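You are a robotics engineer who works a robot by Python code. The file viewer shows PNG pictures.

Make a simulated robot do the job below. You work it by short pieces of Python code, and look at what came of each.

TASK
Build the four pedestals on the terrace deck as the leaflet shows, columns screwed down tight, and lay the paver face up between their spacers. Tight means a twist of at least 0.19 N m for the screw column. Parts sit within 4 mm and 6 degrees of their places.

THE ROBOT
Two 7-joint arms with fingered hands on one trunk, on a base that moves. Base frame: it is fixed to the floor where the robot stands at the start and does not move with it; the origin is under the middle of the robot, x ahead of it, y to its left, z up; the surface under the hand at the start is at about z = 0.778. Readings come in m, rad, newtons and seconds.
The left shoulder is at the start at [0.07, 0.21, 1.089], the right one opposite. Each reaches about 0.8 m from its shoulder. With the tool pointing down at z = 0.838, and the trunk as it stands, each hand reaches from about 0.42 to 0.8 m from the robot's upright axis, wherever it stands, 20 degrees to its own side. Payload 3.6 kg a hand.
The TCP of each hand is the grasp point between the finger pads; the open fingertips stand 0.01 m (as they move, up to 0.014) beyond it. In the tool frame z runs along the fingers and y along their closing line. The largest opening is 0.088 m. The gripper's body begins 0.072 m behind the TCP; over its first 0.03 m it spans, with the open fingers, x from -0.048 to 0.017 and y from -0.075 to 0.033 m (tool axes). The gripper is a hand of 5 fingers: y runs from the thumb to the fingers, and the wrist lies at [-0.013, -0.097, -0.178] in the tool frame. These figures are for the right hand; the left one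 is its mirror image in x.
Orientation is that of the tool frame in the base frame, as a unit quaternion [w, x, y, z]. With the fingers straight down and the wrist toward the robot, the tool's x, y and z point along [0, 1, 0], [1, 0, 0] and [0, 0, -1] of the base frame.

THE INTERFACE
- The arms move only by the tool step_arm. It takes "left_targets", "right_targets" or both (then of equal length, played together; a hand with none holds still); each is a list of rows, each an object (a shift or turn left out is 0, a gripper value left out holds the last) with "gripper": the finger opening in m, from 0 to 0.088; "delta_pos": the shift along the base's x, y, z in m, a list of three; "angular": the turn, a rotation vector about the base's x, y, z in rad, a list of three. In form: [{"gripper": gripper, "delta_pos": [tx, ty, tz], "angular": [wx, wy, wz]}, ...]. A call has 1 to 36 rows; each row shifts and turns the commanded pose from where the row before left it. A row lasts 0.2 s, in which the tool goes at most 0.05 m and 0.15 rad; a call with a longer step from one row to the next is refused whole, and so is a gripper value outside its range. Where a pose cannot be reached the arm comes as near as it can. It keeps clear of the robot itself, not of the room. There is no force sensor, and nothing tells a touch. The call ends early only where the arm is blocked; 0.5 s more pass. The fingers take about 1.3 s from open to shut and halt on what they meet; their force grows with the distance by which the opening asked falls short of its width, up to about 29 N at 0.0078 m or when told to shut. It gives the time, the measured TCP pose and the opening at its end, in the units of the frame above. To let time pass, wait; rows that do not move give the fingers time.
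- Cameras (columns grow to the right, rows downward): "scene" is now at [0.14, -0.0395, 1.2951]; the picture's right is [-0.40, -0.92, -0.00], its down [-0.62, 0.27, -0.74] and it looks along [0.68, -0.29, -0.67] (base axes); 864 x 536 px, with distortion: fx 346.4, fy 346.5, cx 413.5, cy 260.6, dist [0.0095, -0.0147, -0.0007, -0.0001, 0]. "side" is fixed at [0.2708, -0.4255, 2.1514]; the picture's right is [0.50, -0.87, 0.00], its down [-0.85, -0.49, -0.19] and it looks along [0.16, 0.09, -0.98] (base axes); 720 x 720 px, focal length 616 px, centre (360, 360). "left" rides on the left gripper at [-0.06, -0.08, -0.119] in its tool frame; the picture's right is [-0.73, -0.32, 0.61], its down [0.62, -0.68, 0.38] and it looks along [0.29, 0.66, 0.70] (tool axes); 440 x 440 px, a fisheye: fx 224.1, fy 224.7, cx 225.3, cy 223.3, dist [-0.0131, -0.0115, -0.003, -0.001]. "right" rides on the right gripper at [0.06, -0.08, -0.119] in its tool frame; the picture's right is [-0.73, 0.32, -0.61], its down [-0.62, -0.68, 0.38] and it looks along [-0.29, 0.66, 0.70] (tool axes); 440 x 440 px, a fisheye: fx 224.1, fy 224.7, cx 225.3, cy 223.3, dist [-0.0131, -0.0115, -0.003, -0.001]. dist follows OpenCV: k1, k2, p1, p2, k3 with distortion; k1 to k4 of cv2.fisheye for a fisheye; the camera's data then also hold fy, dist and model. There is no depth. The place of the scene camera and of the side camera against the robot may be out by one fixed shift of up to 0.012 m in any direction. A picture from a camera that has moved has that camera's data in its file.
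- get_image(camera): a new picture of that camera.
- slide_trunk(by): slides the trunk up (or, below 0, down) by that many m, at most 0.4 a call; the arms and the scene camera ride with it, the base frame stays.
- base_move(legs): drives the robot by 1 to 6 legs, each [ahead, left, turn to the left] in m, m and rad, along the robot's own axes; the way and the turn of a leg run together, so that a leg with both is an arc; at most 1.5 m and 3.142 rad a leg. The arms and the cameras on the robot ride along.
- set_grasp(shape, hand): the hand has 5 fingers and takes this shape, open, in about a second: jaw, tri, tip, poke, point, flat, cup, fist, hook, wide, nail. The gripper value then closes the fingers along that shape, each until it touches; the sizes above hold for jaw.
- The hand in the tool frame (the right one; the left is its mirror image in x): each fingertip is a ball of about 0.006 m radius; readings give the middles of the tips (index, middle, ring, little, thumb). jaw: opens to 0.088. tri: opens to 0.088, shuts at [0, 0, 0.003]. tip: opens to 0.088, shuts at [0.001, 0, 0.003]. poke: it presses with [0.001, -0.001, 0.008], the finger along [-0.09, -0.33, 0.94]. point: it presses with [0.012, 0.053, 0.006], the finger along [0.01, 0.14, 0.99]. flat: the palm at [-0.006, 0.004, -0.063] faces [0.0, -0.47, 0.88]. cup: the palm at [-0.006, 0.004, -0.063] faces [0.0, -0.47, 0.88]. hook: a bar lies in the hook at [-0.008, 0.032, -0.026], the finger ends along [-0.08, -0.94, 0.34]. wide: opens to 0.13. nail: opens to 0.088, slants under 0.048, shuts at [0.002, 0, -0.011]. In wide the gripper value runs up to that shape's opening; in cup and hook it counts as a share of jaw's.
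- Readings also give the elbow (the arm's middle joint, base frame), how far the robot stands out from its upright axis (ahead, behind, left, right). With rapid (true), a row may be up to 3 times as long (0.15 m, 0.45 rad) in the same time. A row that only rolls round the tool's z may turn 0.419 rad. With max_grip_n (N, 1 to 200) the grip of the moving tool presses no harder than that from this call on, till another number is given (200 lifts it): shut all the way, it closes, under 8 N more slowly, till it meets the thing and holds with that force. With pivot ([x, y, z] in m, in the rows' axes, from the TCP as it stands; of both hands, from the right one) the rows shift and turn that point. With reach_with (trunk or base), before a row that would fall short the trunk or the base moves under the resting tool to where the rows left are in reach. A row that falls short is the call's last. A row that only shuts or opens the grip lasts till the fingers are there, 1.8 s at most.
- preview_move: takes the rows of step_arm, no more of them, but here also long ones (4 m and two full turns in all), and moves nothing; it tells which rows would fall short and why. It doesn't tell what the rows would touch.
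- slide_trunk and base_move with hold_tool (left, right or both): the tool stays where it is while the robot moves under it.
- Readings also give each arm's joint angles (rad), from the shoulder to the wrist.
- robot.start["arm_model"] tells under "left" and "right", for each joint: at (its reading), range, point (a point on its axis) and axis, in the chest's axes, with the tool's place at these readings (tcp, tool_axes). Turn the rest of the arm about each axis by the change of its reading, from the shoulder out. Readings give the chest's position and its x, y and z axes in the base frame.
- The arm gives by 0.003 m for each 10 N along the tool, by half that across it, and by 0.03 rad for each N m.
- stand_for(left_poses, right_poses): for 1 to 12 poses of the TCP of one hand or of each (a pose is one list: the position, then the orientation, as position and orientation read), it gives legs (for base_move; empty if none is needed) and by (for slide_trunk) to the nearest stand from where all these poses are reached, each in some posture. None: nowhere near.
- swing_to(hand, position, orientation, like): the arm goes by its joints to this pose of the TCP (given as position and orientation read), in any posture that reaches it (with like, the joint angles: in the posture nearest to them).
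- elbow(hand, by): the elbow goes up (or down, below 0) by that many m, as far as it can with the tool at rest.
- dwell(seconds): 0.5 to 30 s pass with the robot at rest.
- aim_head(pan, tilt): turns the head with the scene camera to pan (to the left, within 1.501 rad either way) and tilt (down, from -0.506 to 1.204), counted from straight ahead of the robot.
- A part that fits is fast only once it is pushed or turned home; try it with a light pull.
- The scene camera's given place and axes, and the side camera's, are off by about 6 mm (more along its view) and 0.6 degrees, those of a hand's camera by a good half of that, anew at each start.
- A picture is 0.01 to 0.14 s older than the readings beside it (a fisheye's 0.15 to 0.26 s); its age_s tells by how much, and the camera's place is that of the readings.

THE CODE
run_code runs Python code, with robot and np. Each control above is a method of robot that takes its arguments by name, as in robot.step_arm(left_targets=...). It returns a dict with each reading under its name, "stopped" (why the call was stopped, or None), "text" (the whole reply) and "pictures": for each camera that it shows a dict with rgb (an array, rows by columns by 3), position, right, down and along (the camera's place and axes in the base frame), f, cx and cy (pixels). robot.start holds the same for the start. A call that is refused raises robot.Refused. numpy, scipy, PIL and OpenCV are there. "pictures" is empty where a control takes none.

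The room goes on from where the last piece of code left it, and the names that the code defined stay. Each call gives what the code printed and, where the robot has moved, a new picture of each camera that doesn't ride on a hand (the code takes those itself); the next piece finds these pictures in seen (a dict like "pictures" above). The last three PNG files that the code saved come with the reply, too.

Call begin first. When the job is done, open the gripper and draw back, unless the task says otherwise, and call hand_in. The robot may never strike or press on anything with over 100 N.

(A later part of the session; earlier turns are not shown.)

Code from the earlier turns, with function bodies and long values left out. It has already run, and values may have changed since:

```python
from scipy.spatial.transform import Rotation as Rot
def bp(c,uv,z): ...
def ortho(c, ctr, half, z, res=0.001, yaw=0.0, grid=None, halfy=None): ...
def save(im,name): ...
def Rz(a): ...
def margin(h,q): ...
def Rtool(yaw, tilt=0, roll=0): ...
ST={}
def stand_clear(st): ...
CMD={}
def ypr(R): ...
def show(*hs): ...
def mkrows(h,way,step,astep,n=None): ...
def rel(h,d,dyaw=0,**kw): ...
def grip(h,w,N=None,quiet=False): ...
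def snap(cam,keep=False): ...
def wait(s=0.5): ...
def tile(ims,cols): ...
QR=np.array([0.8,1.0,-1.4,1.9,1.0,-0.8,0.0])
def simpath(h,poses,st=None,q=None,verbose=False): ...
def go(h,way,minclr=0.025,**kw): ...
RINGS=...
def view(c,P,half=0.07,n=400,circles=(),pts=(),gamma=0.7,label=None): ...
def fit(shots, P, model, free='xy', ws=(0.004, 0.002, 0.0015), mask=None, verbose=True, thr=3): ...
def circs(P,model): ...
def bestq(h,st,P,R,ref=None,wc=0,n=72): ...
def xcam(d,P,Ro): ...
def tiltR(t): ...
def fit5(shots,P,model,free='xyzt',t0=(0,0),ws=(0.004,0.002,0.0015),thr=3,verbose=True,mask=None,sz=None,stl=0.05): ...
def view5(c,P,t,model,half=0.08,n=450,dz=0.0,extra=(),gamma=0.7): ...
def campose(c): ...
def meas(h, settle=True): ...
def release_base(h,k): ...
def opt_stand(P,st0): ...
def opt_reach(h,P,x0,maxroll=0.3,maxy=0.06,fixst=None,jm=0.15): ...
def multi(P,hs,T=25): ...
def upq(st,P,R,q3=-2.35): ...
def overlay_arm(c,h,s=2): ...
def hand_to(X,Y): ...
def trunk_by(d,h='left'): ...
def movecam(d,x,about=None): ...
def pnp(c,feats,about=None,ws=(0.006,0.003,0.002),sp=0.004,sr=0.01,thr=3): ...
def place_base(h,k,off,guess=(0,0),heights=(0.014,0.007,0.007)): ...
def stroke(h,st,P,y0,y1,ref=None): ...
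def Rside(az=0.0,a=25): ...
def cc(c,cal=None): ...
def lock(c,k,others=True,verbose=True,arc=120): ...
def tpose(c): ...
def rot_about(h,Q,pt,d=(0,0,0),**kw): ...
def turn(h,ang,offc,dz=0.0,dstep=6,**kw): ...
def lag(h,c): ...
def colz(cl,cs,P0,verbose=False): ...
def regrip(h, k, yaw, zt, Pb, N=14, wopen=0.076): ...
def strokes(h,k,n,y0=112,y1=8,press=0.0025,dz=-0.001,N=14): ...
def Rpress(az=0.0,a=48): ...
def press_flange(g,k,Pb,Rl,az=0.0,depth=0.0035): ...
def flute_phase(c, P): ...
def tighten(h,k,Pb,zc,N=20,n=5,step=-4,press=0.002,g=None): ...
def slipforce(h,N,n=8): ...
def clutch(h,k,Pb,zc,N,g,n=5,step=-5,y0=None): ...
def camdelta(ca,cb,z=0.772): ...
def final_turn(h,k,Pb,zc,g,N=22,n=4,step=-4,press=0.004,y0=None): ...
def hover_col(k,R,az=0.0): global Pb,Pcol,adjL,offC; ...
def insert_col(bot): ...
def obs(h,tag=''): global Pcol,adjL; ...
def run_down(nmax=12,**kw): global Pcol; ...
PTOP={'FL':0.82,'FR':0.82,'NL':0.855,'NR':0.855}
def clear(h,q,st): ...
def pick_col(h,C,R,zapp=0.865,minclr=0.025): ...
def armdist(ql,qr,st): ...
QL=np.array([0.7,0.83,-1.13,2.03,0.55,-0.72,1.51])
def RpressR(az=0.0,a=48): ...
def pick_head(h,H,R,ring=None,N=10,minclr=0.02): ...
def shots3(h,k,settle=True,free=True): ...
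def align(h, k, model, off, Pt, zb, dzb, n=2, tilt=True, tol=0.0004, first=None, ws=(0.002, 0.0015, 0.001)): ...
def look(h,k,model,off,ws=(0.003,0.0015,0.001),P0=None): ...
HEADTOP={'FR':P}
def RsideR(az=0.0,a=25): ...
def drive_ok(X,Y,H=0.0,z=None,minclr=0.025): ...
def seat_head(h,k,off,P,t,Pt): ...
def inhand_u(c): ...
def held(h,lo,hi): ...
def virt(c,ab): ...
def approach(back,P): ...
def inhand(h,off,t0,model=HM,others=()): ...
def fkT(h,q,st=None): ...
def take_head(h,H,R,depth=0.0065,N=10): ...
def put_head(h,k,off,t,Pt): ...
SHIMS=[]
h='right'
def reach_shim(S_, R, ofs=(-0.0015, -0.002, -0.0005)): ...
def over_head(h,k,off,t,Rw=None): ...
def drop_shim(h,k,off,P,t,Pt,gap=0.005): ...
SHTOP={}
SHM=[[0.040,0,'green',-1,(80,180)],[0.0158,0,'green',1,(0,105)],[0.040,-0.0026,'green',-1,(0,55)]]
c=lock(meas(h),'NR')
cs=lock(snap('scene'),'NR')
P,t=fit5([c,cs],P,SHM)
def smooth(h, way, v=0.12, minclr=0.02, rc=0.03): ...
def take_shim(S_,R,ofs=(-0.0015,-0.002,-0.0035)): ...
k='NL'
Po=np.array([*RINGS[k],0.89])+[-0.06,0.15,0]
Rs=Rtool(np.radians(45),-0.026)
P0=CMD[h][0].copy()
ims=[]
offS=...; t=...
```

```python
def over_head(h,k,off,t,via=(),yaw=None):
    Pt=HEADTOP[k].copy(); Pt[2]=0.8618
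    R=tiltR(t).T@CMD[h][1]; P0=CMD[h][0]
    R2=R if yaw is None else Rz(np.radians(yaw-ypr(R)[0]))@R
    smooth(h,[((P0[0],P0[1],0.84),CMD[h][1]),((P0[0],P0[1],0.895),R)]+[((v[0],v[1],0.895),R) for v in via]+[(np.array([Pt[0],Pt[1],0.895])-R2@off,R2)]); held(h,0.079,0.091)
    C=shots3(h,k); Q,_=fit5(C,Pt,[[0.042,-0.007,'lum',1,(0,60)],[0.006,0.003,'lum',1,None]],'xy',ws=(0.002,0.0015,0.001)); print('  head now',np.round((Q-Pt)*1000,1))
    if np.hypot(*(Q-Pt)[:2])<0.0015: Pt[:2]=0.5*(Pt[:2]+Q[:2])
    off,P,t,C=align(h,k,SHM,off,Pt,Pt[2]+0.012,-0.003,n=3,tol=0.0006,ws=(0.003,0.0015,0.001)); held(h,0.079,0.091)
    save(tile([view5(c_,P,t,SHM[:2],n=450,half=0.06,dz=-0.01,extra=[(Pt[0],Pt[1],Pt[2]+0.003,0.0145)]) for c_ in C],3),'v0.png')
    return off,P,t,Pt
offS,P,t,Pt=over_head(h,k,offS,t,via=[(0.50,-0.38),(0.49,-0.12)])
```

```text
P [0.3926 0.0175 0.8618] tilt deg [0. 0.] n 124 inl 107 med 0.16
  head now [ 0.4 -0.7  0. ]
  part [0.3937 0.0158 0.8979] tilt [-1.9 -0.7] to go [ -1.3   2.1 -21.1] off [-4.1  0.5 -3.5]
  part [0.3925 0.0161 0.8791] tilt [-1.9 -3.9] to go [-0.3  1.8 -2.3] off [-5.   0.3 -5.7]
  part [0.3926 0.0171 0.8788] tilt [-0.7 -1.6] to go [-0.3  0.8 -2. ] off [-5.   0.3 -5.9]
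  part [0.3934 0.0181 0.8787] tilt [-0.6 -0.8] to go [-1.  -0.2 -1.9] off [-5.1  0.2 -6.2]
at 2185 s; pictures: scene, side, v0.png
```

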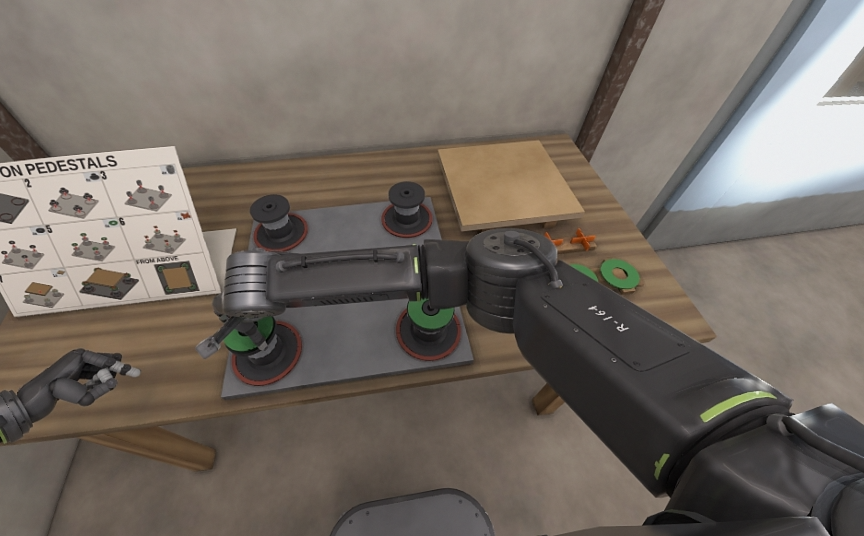

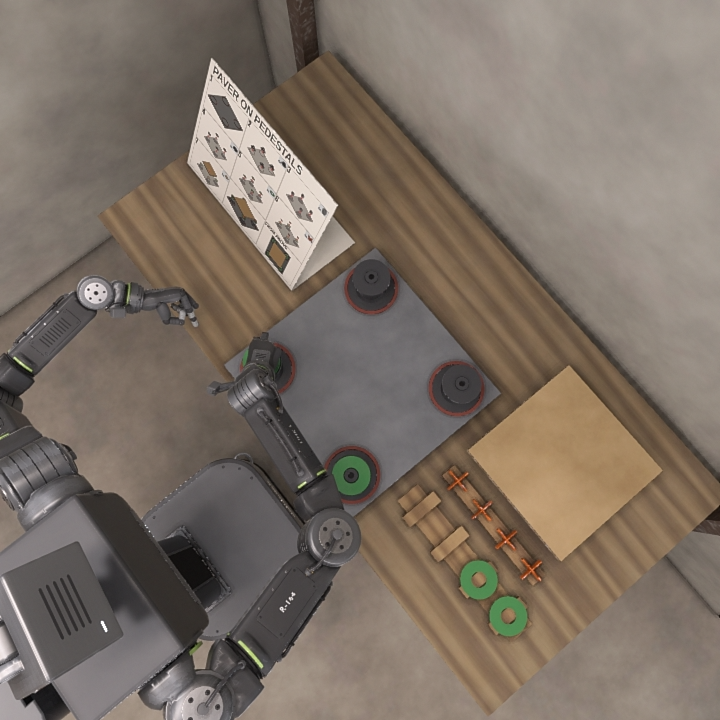

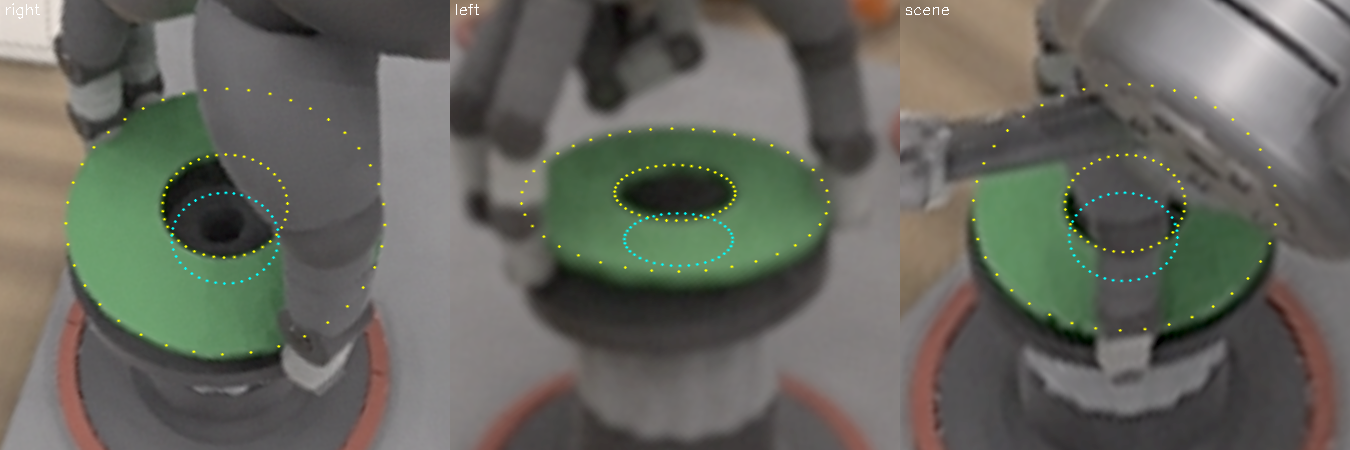

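```python
print(lag(h,snap(h)),ST[h+'_fingertips'],ST[h+'_grip_width'],ypr(CMD[h][1]))
c=lock(snap(h),k,verbose=False); Pc,Rc=tpose(c); f=Pc+np.array(ST[h+'_fingertips'])@Rc.T; print(np.round(f[[0,1,4]]-Pt,4))
lg=lag(h,c)[0]/1000; rel(h,(lg[0]*0.5-0.0007,lg[1]*0.5,max(lg[2],0)+0.001),quiet=True,check=False)
P,t,C=look(h,k,SHM,offS)
Pc,Rc=tpose(C[0]); f=Pc+np.array(ST[h+'_fingertips'])@Rc.T; print(np.round(f[[0,1,4]]-Pt,4))
Q,u=fit5(C,Pt,[[0.042,-0.007,'lum',1,(0,60)]],'xyt',ws=(0.002,0.0015,0.001))
save(tile([view5(c_,P,t,[],n=450,half=0.06,dz=-0.01) for c_ in C],3),'v.png')
```

```text
(array([-0.2, -0. , -0.2]), array([0., 0., 0.])) [[0.0086, 0.0407, 0.0029], [-0.0076, 0.0409, 0.0028], [-0.021, -0.0046, -0.0547], [-0.0305, -0.0039, -0.058], [-0.0002, -0.0416, 0.0033]] 0.0698 [44.5184  2.5224  5.8417]
[[ 0.0194  0.0388  0.0074]
 [ 0.0308  0.0274  0.0058]
 [-0.0332 -0.0251  0.0097]]
  part [0.3925 0.0179 0.8778] tilt [0.6 0.9] off [-5.2  0.3 -6. ] lag [-1.2  0.3 -2.5] [1.3 0.6 2. ]
[[ 0.0183  0.0386  0.0068]
 [ 0.0306  0.0293  0.0041]
 [-0.0341 -0.0255  0.0091]]
  P [0.393  0.017  0.8618] tilt deg [-1.5  0.9] n 21 inl 10 med 0.61
at 2186 s; pictures: scene, side, v.png
```

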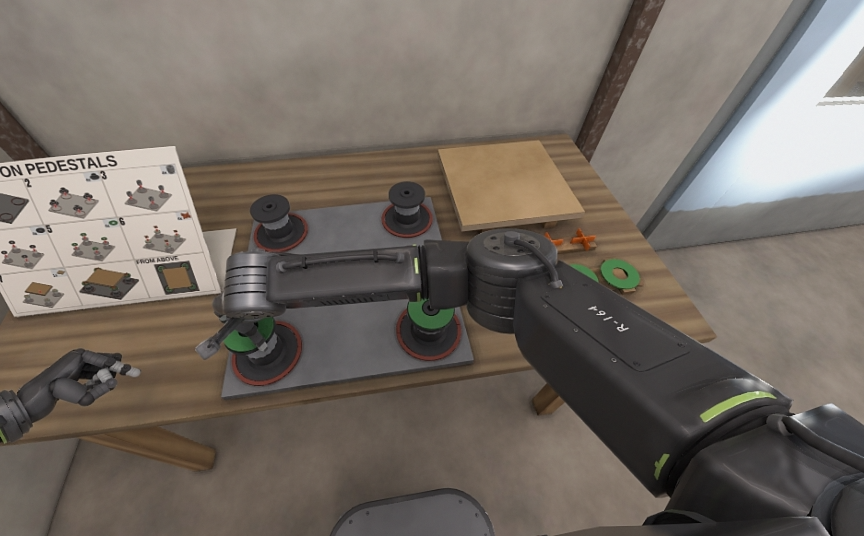

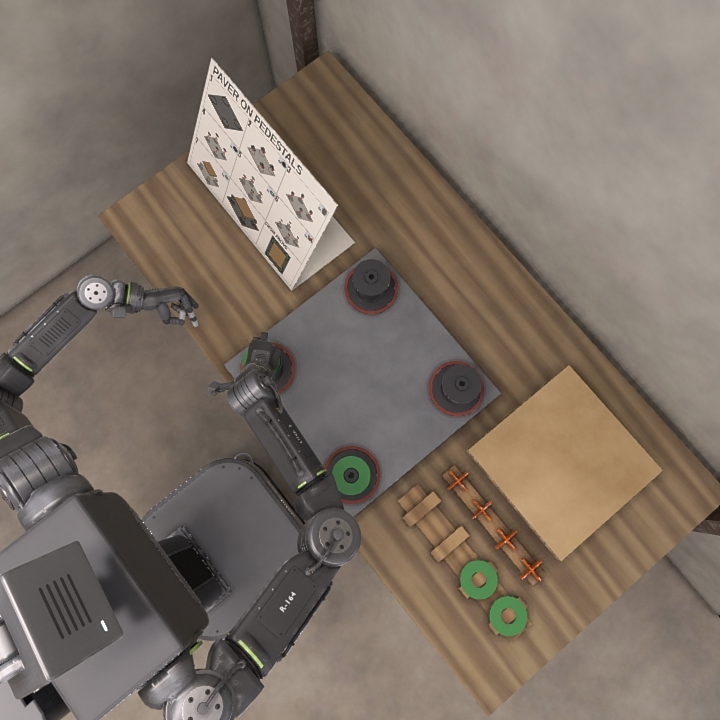

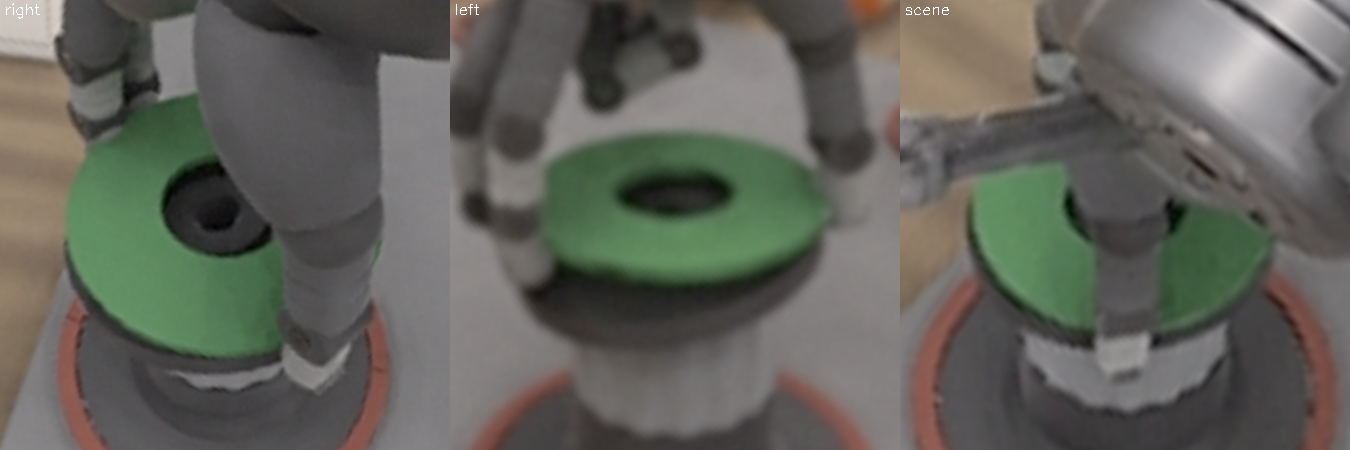

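```python
rel(h,(0,0,0.007),step=0.002,quiet=True,check=False,strict=False); C=shots3(h,k); Pc,Rc=tpose(C[0]); P,t=fit5(C,Pc+Rc@offS,SHM,ws=(0.003,0.0015,0.001)); offS=Rc.T@(P-Pc)
f=Pc+np.array(ST[h+'_fingertips'])@Rc.T; print(np.round(f[[0,1,4]]-Pt,4),offS)
Q,u=fit5(C,Pt,[[0.042,-0.007,'lum',1,(0,60)],[0.006,0.003,'lum',1,None]],'xyt',ws=(0.003,0.0015,0.001))
save(tile([view5(c_,Q,u,[[0.042,-0.007]],n=450,half=0.06,dz=-0.0) for c_ in C],3),'v.png')
```

```text
P [0.392  0.0183 0.8822] tilt deg [-1.6 -0.7] n 211 inl 183 med 0.21
[[ 0.0186  0.0379  0.0119]
 [ 0.0282  0.0279  0.0102]
 [-0.0337 -0.0255  0.0139]] [-0.0053  0.0005 -0.0057]
  P [0.3936 0.0177 0.8618] tilt deg [-1.4 -1. ] n 109 inl 86 med 0.19
at 2188 s; pictures: scene, side, v.png
```

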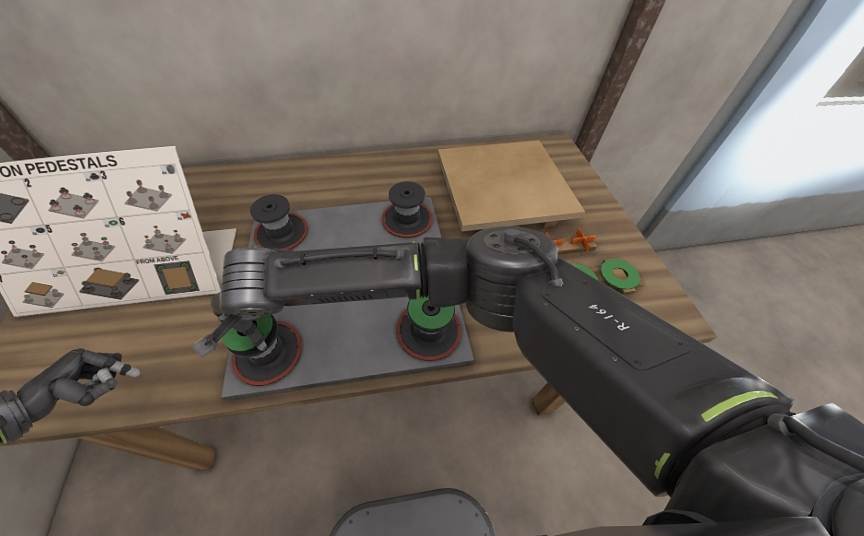

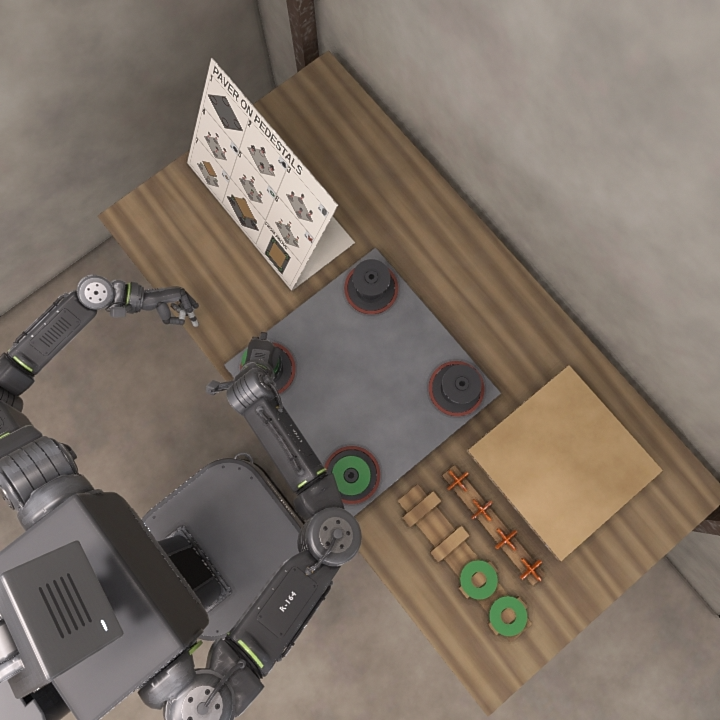

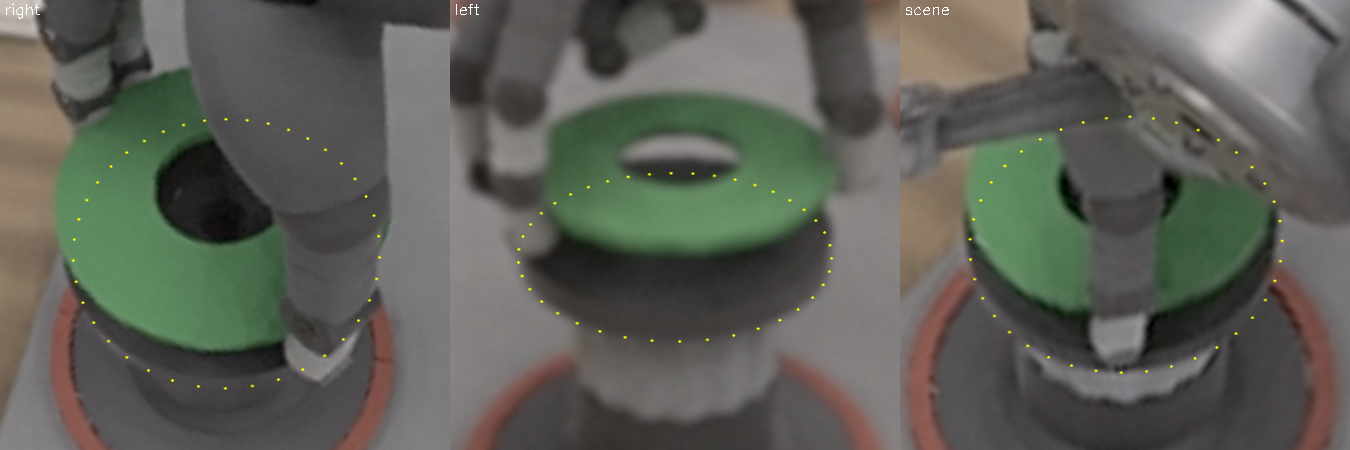

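```python
def release_shim(h,k,off,Pt,N=5):
    for it in range(2):
        C=shots3(h,k,free=False); Pc,Rc=tpose(C[0]); P,t=fit5(C,Pc+Rc@off,SHM,ws=(0.003,0.0015,0.001)); off=Rc.T@(P-Pc)
        f=(Pc+np.array(ST[h+'_fingertips'])@Rc.T)[[0,1,4]]-Pt; print('  tips over head',np.round(f[:,2]*1000,1))
        ang=np.clip((f[2,2]-f[:2,2].min())/0.084,-0.05,0.05) if it==0 else 0
        ax=Rc[:,0]*[1,1,0]; ax/=np.linalg.norm(ax); Q=Rot.from_rotvec(-ang*ax).as_matrix()
        f2=(f+Pt-P)@Q.T+P-Pt; dz=0.0072-f2[:,2].min()
        e=np.array([Pt[0]-P[0],Pt[1]-P[1],dz]); print('  move',np.round(e*1000,1),round(np.degrees(ang),1),np.round((f2[:,2]+dz)*1000,1))
        if it==1 and np.hypot(*e[:2])<0.0006 and abs(dz)<0.001: break
        rot_about(h,Q,P+CMD[h][0]-Pc,e,step=0.002,quiet=True,check=False)
    g=C[1]['name']; ctr=Pt+[0,0,0.0]; ims=[view(snap(g),ctr,0.06,330)]
    for w in (0.0745,0.078,0.0815,0.088):
        grip(h,w,N,quiet=True); ims.append(view(snap(g),ctr,0.06,330))
    rel(h,(0,0,0.012),step=0.006,quiet=True); rel(h,(0,0,0.03),step=0.015,quiet=True)
    C=shots3(h,k); P,t=fit5(C,np.array([Pt[0],Pt[1],Pt[2]+0.004]),SHM,ws=(0.004,0.002,0.001)); SHTOP[k]=P; PTOP[k]=0.866
    save(tile(ims+[view(c_,ctr,0.06,330) for c_ in C],4),'v.png'); return P,t
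release_shim(h,k,offS,Pt)
```

```text
P [0.3919 0.0182 0.8822] tilt deg [-1.5 -0.6] n 211 inl 185 med 0.2
  tips over head [11.9 10.1 13.8]
  move [ 0.4 -0.4 -4.7] 2.5 [8.9 7.2 7.3]
  P [0.3918 0.019  0.8782] tilt deg [ 1.8 -0.5] n 209 inl 165 med 0.22
  tips over head [8.4 5.6 8.8]
  move [ 0.5 -1.2  1.6] 0.0 [10.   7.2 10.4]
  P [0.3907 0.0188 0.8673] tilt deg [ 0.9 -2.3] n 277 inl 271 med 0.16
at 2204 s; pictures: scene, side, v.png
```

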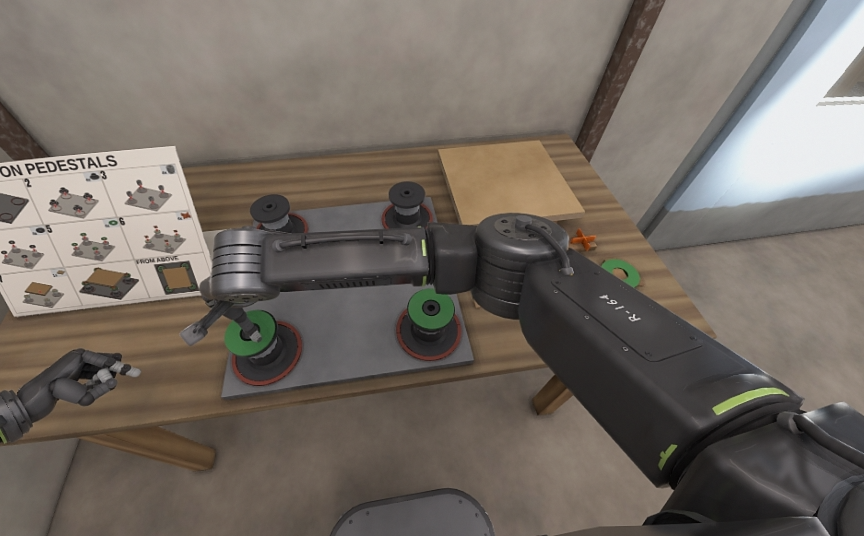

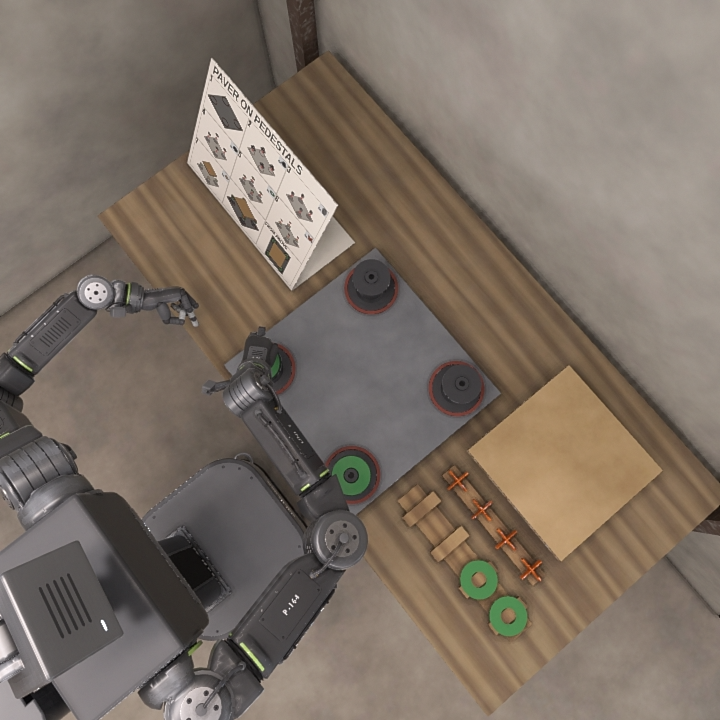

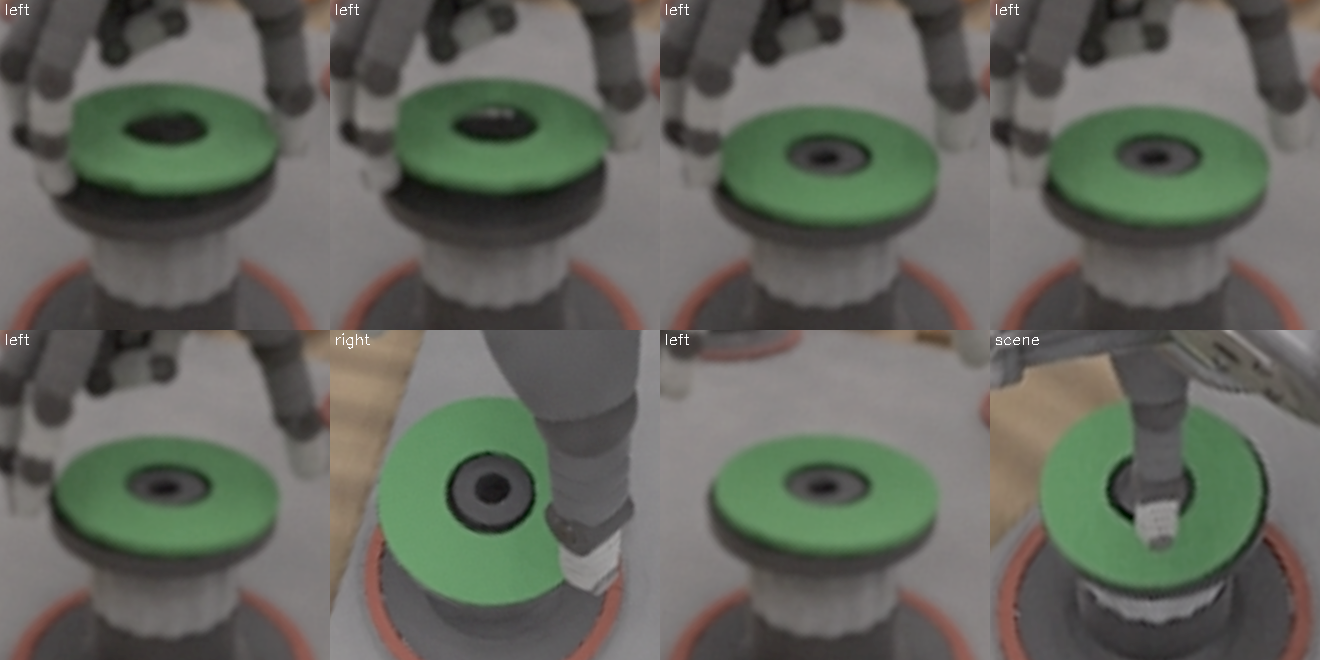

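```python
HB=[[0.006,0.003,'lum',1,None]]
def shim_state(C,k,verbose=True):
    Q,_=fit5(C,np.array([*HEADTOP[k][:2],0.8618]),HB,'xy',ws=(0.002,0.0015,0.001),verbose=False)
    P,t=fit5(C,SHTOP[k],SHM,ws=(0.003,0.0015,0.001),verbose=False); SHTOP[k]=P
    if verbose: print('  shim',np.round(P,4),'tilt',np.round(np.degrees(t),1),'off hub',np.round((P-Q)[:2]*1000,1))
    return P,t,Q
def nudge_shim(h,k,R,u=None,nmax=7):
    C=shots3(h,k); P,t,Q=shim_state(C,k)
    if u is None:
        u=(P-Q)[:2]/np.linalg.norm((P-Q)[:2])+np.array([t[1],-t[0]])/np.hypot(*t); u=np.r_[u/np.linalg.norm(u),0]
    print('  push from',np.round(u,2)); th=np.array(ST[h+'_fingertips'][4]); T0=np.array([P[0],P[1],0.8672])+u*0.0495
    go(h,[(T0+[0,0,0.02]-R@th,R)],quiet=True); c=lock(meas(h),k,verbose=False); Pc,Rc=tpose(c); e=T0-(Pc+Rc@th)
    rel(h,e+[0,0,0.003],step=0.006,quiet=True); c=lock(meas(h),k,verbose=False); Pc,Rc=tpose(c); e=T0-(Pc+Rc@th); rel(h,e,quiet=True); ims=[]
    for i in range(nmax):
        rel(h,-u*(0.002 if i==0 else 0.001),quiet=True,check=False); C=shots3(h,k,free=False); Pc,Rc=tpose(C[0]); T=Pc+Rc@np.array(ST[h+'_fingertips'][4])
        print('  thumb r',round(np.linalg.norm((T-Q)[:2])*1000,1),'z',round((T[2]-0.8618)*1000,1),end=''); P,t,Q2=shim_state(C,k); ims.append(view(C[1],Q,0.06,330))
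        if P[2]<0.8663 and np.hypot(*t)<0.026: break
        if np.linalg.norm((T-Q)[:2])<0.0445: break
    rel(h,u*0.005,quiet=True,check=False); rel(h,(0,0,0.035),step=0.012,quiet=True)
    go(h,[(np.array([Q[0],Q[1],0.915]),R)],quiet=True); C=shots3(h,k); P,t,Q=shim_state(C,k)
    save(tile(ims+[view(c_,Q,0.06,330) for c_ in C],4),'v.png')
nudge_shim(h,k,Rtool(np.radians(40),-0.05))
```

```text
shim [0.3907 0.0188 0.8674] tilt [ 0.9 -2.3] off hub [-2.6  0.3]
  push from [-0.99 -0.14  0.  ]
  thumb r 49.7 z 6.4  shim [0.3908 0.0186 0.867 ] tilt [ 0.7 -2.4] off hub [-1.7  0.4]
  thumb r 49.2 z 6.4  shim [0.3907 0.0186 0.8673] tilt [ 1.  -2.3] off hub [-2.8  0.7]
  thumb r 47.5 z 6.1  shim [0.3906 0.0185 0.8673] tilt [ 0.9 -2.4] off hub [-3.2  0.8]
  thumb r 46.7 z 5.3  shim [0.3906 0.0186 0.8672] tilt [ 0.9 -2.3] off hub [-2.5  0.5]
  thumb r 46.9 z 6.2  shim [0.3912 0.0187 0.8673] tilt [ 0.5 -2.2] off hub [-2.5  0.7]
  thumb r 46.4 z 6.7  shim [0.3916 0.0188 0.8657] tilt [0.2 0.3] off hub [-2.   1.4]
  shim [0.3919 0.0189 0.8655] tilt [ 0.3 -0.1] off hub [-1.1  0.2]
at 2255 s; pictures: scene, side, v.png
```

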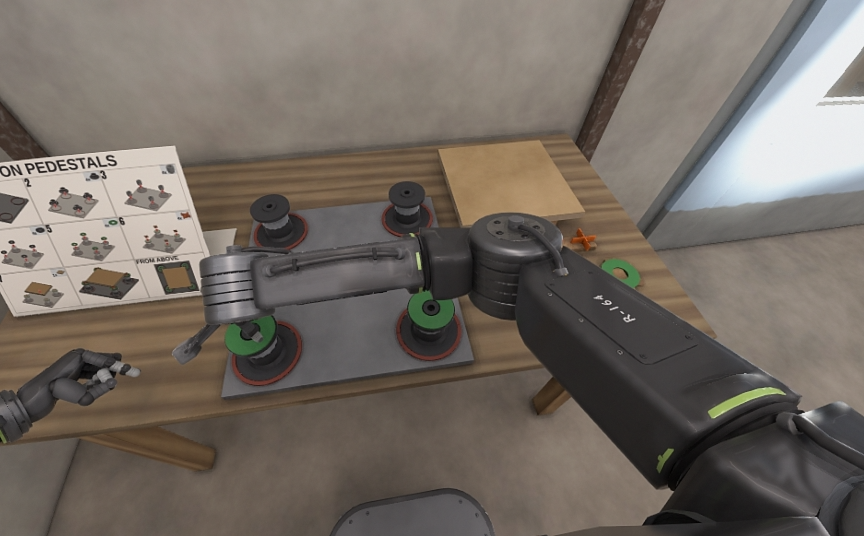

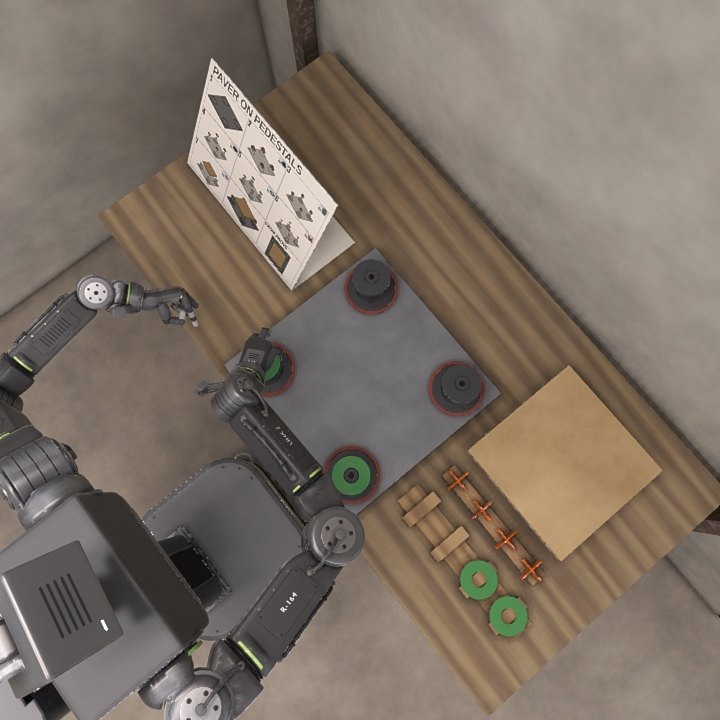

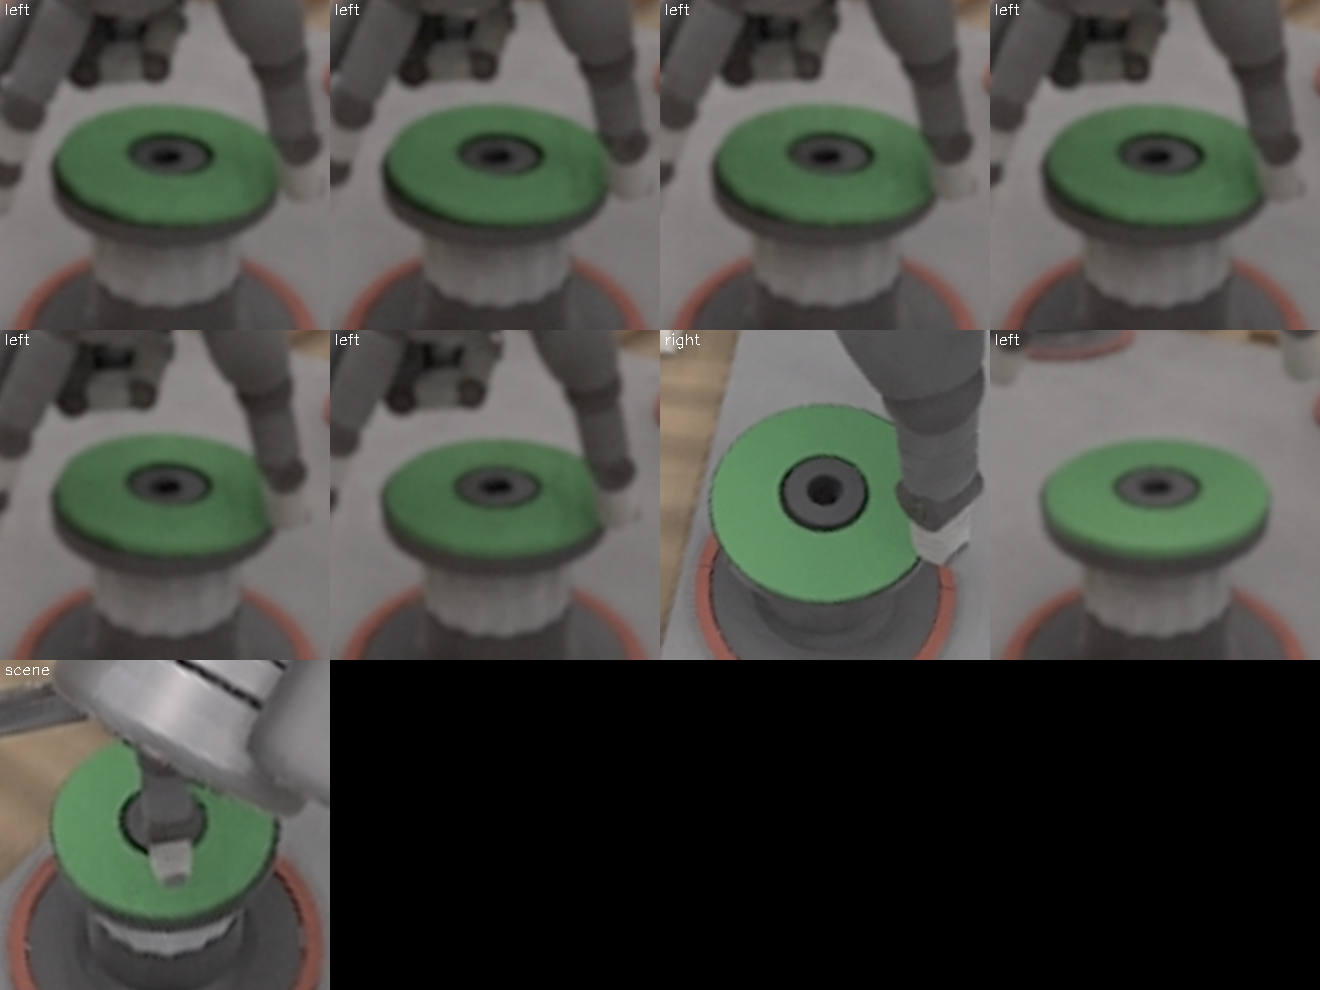

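```python
show()
```

```text
L [0.3341 0.1709 0.8874] ypr [  5.6   0.1 -55.1] w 0.0001 err mm [ 0.7  2.2 -2.6] mrad [-2  1 -3] q [-0.52  0.8   0.47  1.77  1.91 -0.97 -0.09] clr [0.197 0.222 0.1  ]
R [0.3941 0.0184 0.9146] ypr [39.7 -3.   0. ] w 0.0814 err mm [-0.   0.3  0.6] mrad [ 1  0 -2] q [ 1.21 -0.09 -1.57  1.52  0.63 -1.18  1.03] clr [0.192 0.136 0.164]
at 2255 s; pictures: none, as the robot has not moved
```

```python
print(SHIMS, PTOP)
Rs=Rtool(np.radians(45),-0.026)
for st in [(0.25,-0.25,0,1.2),(0.22,-0.25,0,1.2),(0.2,-0.2,0,1.2),(0.22,-0.28,0,1.22)]:
    print(st, round(stand_clear(st),3))
    for hh,P,R in [('right',(0.466,-0.63,0.775),Rs),('right',(0.6975,0.0196,0.87),Rs),('left',(0.535,0.015,0.885),Rside(0.45,40))]:
        try:
            q=bestq(hh,st,np.array(P),R,QR if hh=='right' else QL)
            print('  ',hh,P,q)
        except Exception as e: print('  ',hh,P,'ERR',e)
```

```text
[array([ 0.4657, -0.441 ,  0.777 ]), array([ 0.4515, -0.5353,  0.777 ]), array([ 0.4655, -0.6299,  0.777 ]), array([ 0.4659, -0.7248,  0.777 ])] {'FL': 0.865, 'FR': 0.865, 'NL': 0.866, 'NR': 0.866}
(0.25, -0.25, 0, 1.2) 0.085
   right (0.466, -0.63, 0.775) [ 0.369   1.7426 -1.6094  2.0337  0.752   0.2334  0.0821]
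   right (0.6975, 0.0196, 0.87) [ 1.0713 -0.2809 -1.5177  1.166   0.6015 -1.0389  0.7816]
   left (0.535, 0.015, 0.885) [ 0.3348  1.7341 -1.5989  2.4352  1.959   0.7234  0.1791]
(0.22, -0.25, 0, 1.2) 0.115
   right (0.466, -0.63, 0.775) [ 0.1375  1.7114 -1.3105  1.9996  0.6418  0.201   0.2557]
   right (0.6975, 0.0196, 0.87) [ 1.1367 -0.3108 -1.5527  1.0256  0.714  -0.9411  0.7214]
   left (0.535, 0.015, 0.885) [ 0.0788  1.7054 -1.2449  2.4013  2.0777  0.6857  0.1514]
(0.2, -0.2, 0, 1.2) 0.135
   right (0.466, -0.63, 0.775) [ 0.4575  1.6951 -1.5396  1.8168  0.0673  0.3346  0.8362]
   right (0.6975, 0.0196, 0.87) [ 1.1401 -0.1424 -1.5299  1.1877  0.7273 -0.9519  0.6948]
   left (0.535, 0.015, 0.885) [-0.2955  1.5192 -0.7562  2.4534 -0.7292 -0.7116  2.8963]
(0.22, -0.28, 0, 1.22) 0.115
   right (0.466, -0.63, 0.775) [ 0.7585  1.6255 -1.9159  2.0212  0.923   0.0992 -0.0738]
   right (0.6975, 0.0196, 0.87) None
   left (0.535, 0.015, 0.885) [ 0.146   1.701  -1.3403  2.2808  1.9057  0.6498  0.3356]
at 2255 s; pictures: none, as the robot has not moved
```

```python
def simway(h,st,q0,way,n=0.03):
    poses=[]
    for (P0,R0),(P1,R1) in zip(way[:-1],way[1:]):
        P0=np.array(P0,float);P1=np.array(P1,float); rv=Rot.from_matrix(R1@R0.T).as_rotvec()
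        m=int(max(1,np.ceil(np.linalg.norm(P1-P0)/n),np.ceil(np.linalg.norm(rv)/0.1)))
        for a in np.arange(1,m+1)/m: poses.append((P0+(P1-P0)*a,Rot.from_rotvec(rv*a).as_matrix()@R0))
    return simpath(h,poses,st,q0)
import time
t0=time.time()
for st in [(0.12,-0.2,0,1.2),(0.16,-0.18,0,1.2),(0.15,-0.12,0,1.2),(0.18,-0.15,0,1.2),(0.2,-0.2,0,1.2),(0.12,-0.1,0,1.18)]:
    q0=bestq('right',st,np.array([0.466,-0.63,0.775]),Rs,QR)
    if q0 is None: print(st,'none'); continue
    for yw in (45,):
        R2=Rtool(np.radians(yw),-0.026)
        s=simway('right',st,q0,[((0.466,-0.63,0.775),Rs),((0.466,-0.63,0.895),Rs),((0.55,-0.35,0.895),Rs),((0.6975,0.0196,0.895),R2),((0.6975,0.0196,0.87),R2)])
        print(st,np.round(q0,2),round(margin('right',q0),2),None if s is None else (np.round(s[0],3),round(s[1],2),np.round(s[2],2)))
print(time.time()-t0, QR, QL)
```

```text
(0.12, -0.2, 0, 1.2) [-0.15  1.53 -0.69  1.66 -0.57  0.4   1.51] 0.85 (array([0.069, 0.091, 0.055]), np.float64(0.0), array([ 1.02, -0.39, -0.97,  0.63,  0.57, -0.89,  0.09]))
(0.16, -0.18, 0, 1.2) [ 0.63  1.63 -1.59  1.68 -0.22  0.41  1.15] 0.83 (array([0.069, 0.079, 0.055]), np.float64(0.0), array([ 0.87, -0.22, -1.02,  1.07,  0.47, -1.07,  0.25]))
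(0.15, -0.12, 0, 1.2) [-0.66  1.12  0.3   1.42  2.01 -0.93 -1.49] 0.49 (array([0.069, 0.068, 0.054]), np.float64(0.0), array([ 0.84, -0.05, -0.99,  1.25,  0.54, -1.12,  0.2 ]))
(0.18, -0.15, 0, 1.2) [ 0.71  1.65 -1.71  1.6  -0.11  0.51  1.02] 0.85 (array([0.069, 0.064, 0.055]), np.float64(0.01), array([ 0.79, -0.11, -1.01,  1.3 ,  0.45, -1.16,  0.27]))
(0.2, -0.2, 0, 1.2) [ 0.46  1.7  -1.54  1.82  0.07  0.33  0.84] 0.7 (array([0.069, 0.076, 0.055]), np.float64(0.01), array([ 0.79, -0.24, -1.04,  1.19,  0.36, -1.15,  0.33]))
(0.12, -0.1, 0, 1.18) [ 0.13  1.54 -0.92  1.31 -0.37  0.73  1.29] 0.68 (array([0.069, 0.057, 0.055]), np.float64(0.0), array([ 0.9 , -0.04, -0.93,  1.19,  0.61, -1.12,  0.12]))
0.5523636341094971 [ 0.8  1.  -1.4  1.9  1.  -0.8  0. ] [ 0.7   0.83 -1.13  2.03  0.55 -0.72  1.51]
at 2255 s; pictures: none, as the robot has not moved
```

```python
c=snap('side'); s=snap('scene')
a=ortho(cc(c),(0.65,-0.55),0.32,0.78,0.0008)
b=ortho(cc(s),(0.65,-0.55),0.32,0.78,0.0008)
save(tile([a,b],2),'v.png')
from PIL import Image
Image.fromarray(s['rgb']).save('v1.png')
```

```text
at 2257 s; pictures: v.png, v1.png
```

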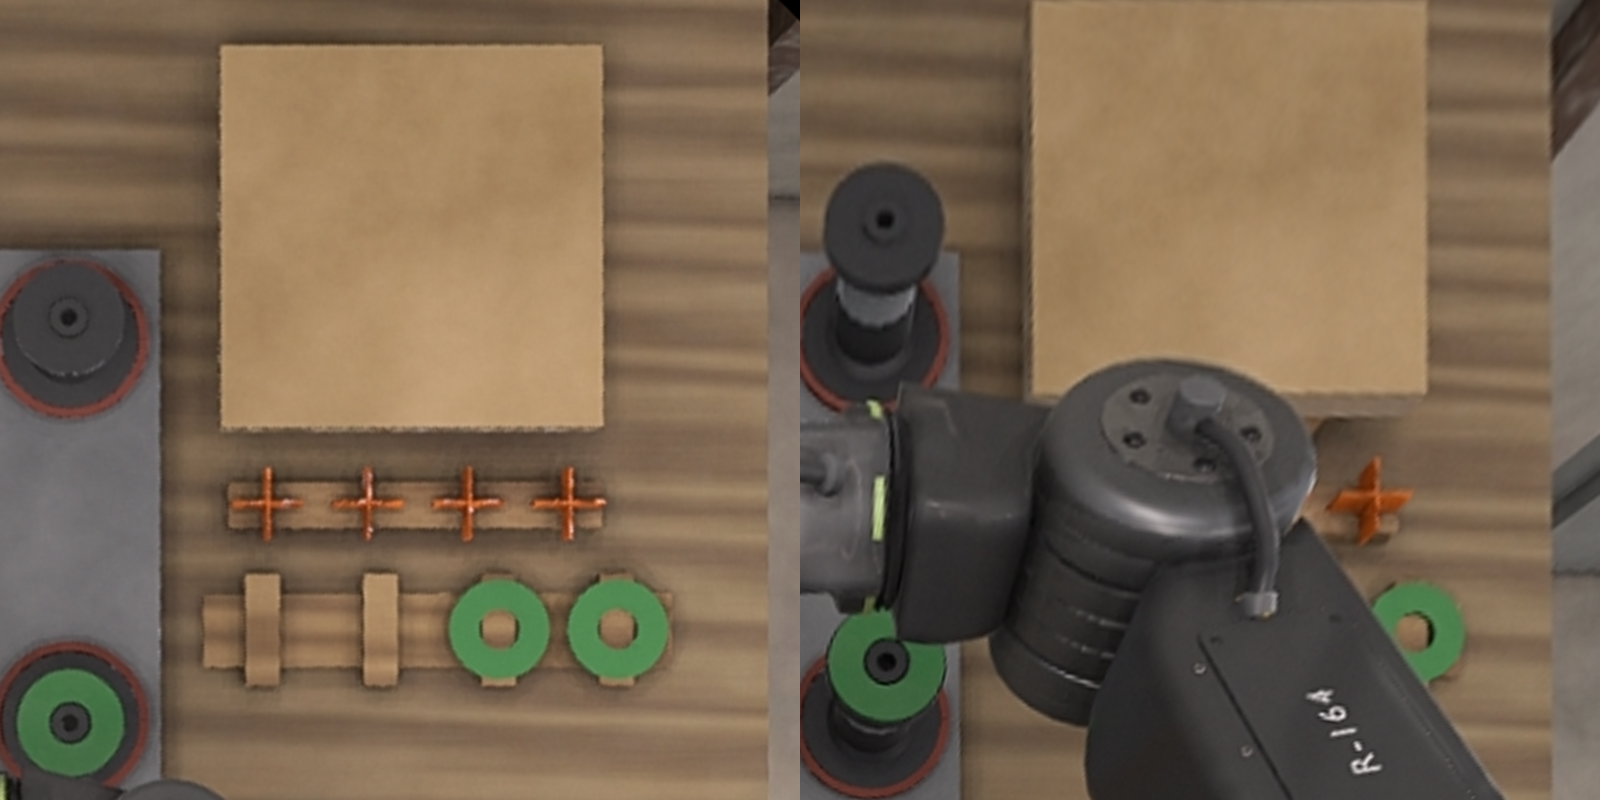

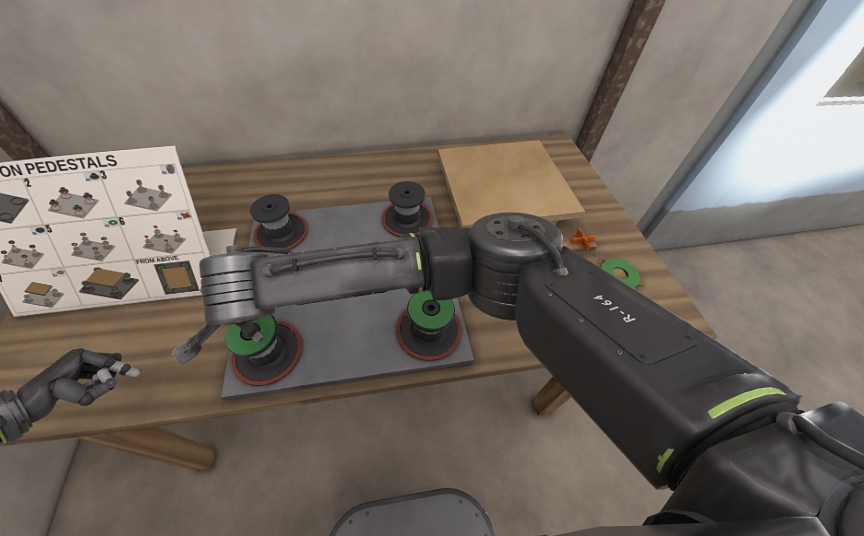

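```python
print(ST['right_fingertips'])
Rs2=Rtool(np.radians(-38),-0.026)
for st in [(0.12,-0.2,0,1.2),(0.16,-0.18,0,1.2),(0.15,-0.12,0,1.2),(0.18,-0.15,0,1.2),(0.2,-0.2,0,1.2),(0.2,-0.12,0,1.2),(0.2,-0.15,0,1.15),(0.2,-0.15,0,1.25)]:
    q0=bestq('right',st,np.array([0.466,-0.63,0.775]),Rs2,QR)
    if q0 is None: print(st,'none'); continue
    for yw in (45,):
        R2=Rtool(np.radians(yw),-0.026)
        s=simway('right',st,q0,[((0.466,-0.63,0.775),Rs2),((0.466,-0.63,0.895),Rs2),((0.6,-0.38,0.895),Rtool(0,-0.026)),((0.6975,0.0196,0.895),R2),((0.6975,0.0196,0.87),R2)])
        q1=bestq('right',st,np.array([0.6975,0.0196,0.87]),R2,QR)
        print(st,np.round(q0,2),round(margin('right',q0),2),None if s is None else (np.round(s[0],3),round(s[1],2),np.round(s[2],2)),np.round(q1,2),round(margin('right',q1),2))
print([ (j['range']) for j in robot.start['arm_model']['right']['joints']] if 'joints' in robot.start['arm_model']['right'] else robot.start['arm_model']['right'])
```

```text
[[0.0064, 0.0507, 0.0023], [-0.007, 0.0499, 0.0024], [-0.0219, -0.0053, -0.0466], [-0.0299, -0.0069, -0.0523], [0.0018, -0.0508, 0.0005]]
(0.12, -0.2, 0, 1.2) [ 0.63  1.49 -1.56  2.07  0.1  -0.98  2.03] 0.44 (array([0.069, 0.094, 0.055]), np.float64(0.01), array([ 1.08, -0.36, -1.15,  0.63,  0.73, -0.85,  0.16])) [ 1.19 -0.33 -1.44  0.63  0.99 -0.77  0.26] 0.07
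(0.16, -0.18, 0, 1.2) [-0.45  1.6  -0.6   2.11 -0.03 -0.91  2.18] 0.41 (array([0.069, 0.094, 0.055]), np.float64(0.01), array([ 1.02, -0.16, -1.27,  1.07,  0.66, -0.98,  0.41])) [ 1.17 -0.13 -1.52  1.07  0.84 -0.87  0.56] 0.27
(0.15, -0.12, 0, 1.2) [ 0.1   1.64 -1.13  1.94 -0.01 -0.7   2.16] 0.57 (array([0.069, 0.073, 0.055]), np.float64(0.03), array([ 0.87, -0.03, -1.04,  1.25,  0.57, -1.1 ,  0.24])) [ 1.16  0.06 -1.5   1.25  0.85 -0.88  0.53] 0.47
(0.18, -0.15, 0, 1.2) [ 0.55  1.66 -1.63  2.07 -0.1  -0.81  2.22] 0.45 (array([0.069, 0.094, 0.054]), np.float64(0.0), array([ 0.92, -0.04, -1.2 ,  1.3 ,  0.57, -1.09,  0.42])) [ 1.13  0.01 -1.49  1.3   0.75 -0.95  0.63] 0.41
(0.2, -0.2, 0, 1.2) [ 0.72  1.62 -1.87  2.21 -0.16 -1.    2.25] 0.3 None [ 1.14 -0.14 -1.53  1.19  0.73 -0.95  0.69] 0.26
(0.2, -0.12, 0, 1.2) [ 0.69  1.72 -1.82  2.02 -0.19 -0.7   2.27] 0.5 (array([0.069, 0.094, 0.055]), np.float64(0.06), array([ 1.22,  0.13, -1.63,  1.49,  0.76, -0.92,  0.79])) [ 1.25  0.13 -1.67  1.49  0.78 -0.89  0.83] 0.52
(0.2, -0.15, 0, 1.15) [ 0.7   1.84 -1.74  2.23 -0.05 -0.79  2.12] 0.28 None [ 1.39  0.04 -1.68  1.47  0.9  -0.93  0.86] 0.44
(0.2, -0.15, 0, 1.25) [ 0.08  1.53 -1.3   1.94 -0.26 -0.82  2.37] 0.57 (array([0.069, 0.094, 0.055]), np.float64(0.12), array([ 1.  ,  0.  , -1.48,  1.28,  0.62, -0.91,  0.64])) [ 1.03  0.   -1.53  1.28  0.64 -0.89  0.67] 0.4
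{'at': [-1.05558, 1.16588, 1.51756, 2.33159, 1.48807, -1.40988, 0.36111], 'range': [[-1.15192, 2.96706], [-0.40143, 2.56563], [-2.56563, 2.56563], [0.03491, 2.51327], [-2.86234, 2.86234], [-1.41372, 1.41372], [-3.00197, 3.00197]], 'point': [[0.069, -0.1415, 0.0001], [0.069, -0.2094, 0.0002], [0.0375, -0.294, -0.0176], [-0.0121, -0.5029, -0.0474], [0.0749, -0.4976, -0.0034], [0.2399, -0.4285, 0.0814], [0.2731, -0.4285, 0.0376]], 'axis': [[0.0, -1.0, 0.0008], [-0.4936, 0.0007, 0.8697], [-0.3427, -0.9193, -0.1937], [-0.4503, -0.0203, 0.8926], [0.8334, 0.3491, 0.4284], [0.282, -0.9353, 0.2136], [0.6026, -0.0005, -0.7981]], 'slides': [False, False, False, False, False, False, False], 'tcp': [0.337, -0.416, -0.0963], 'tool_axes': [[-0.0001, 1.0, -0.0007], [1.0, 0.0001, 0.0009], [0.0009, -0.0007, -1.0]]}
at 2257 s; pictures: none, as the robot has not moved
```

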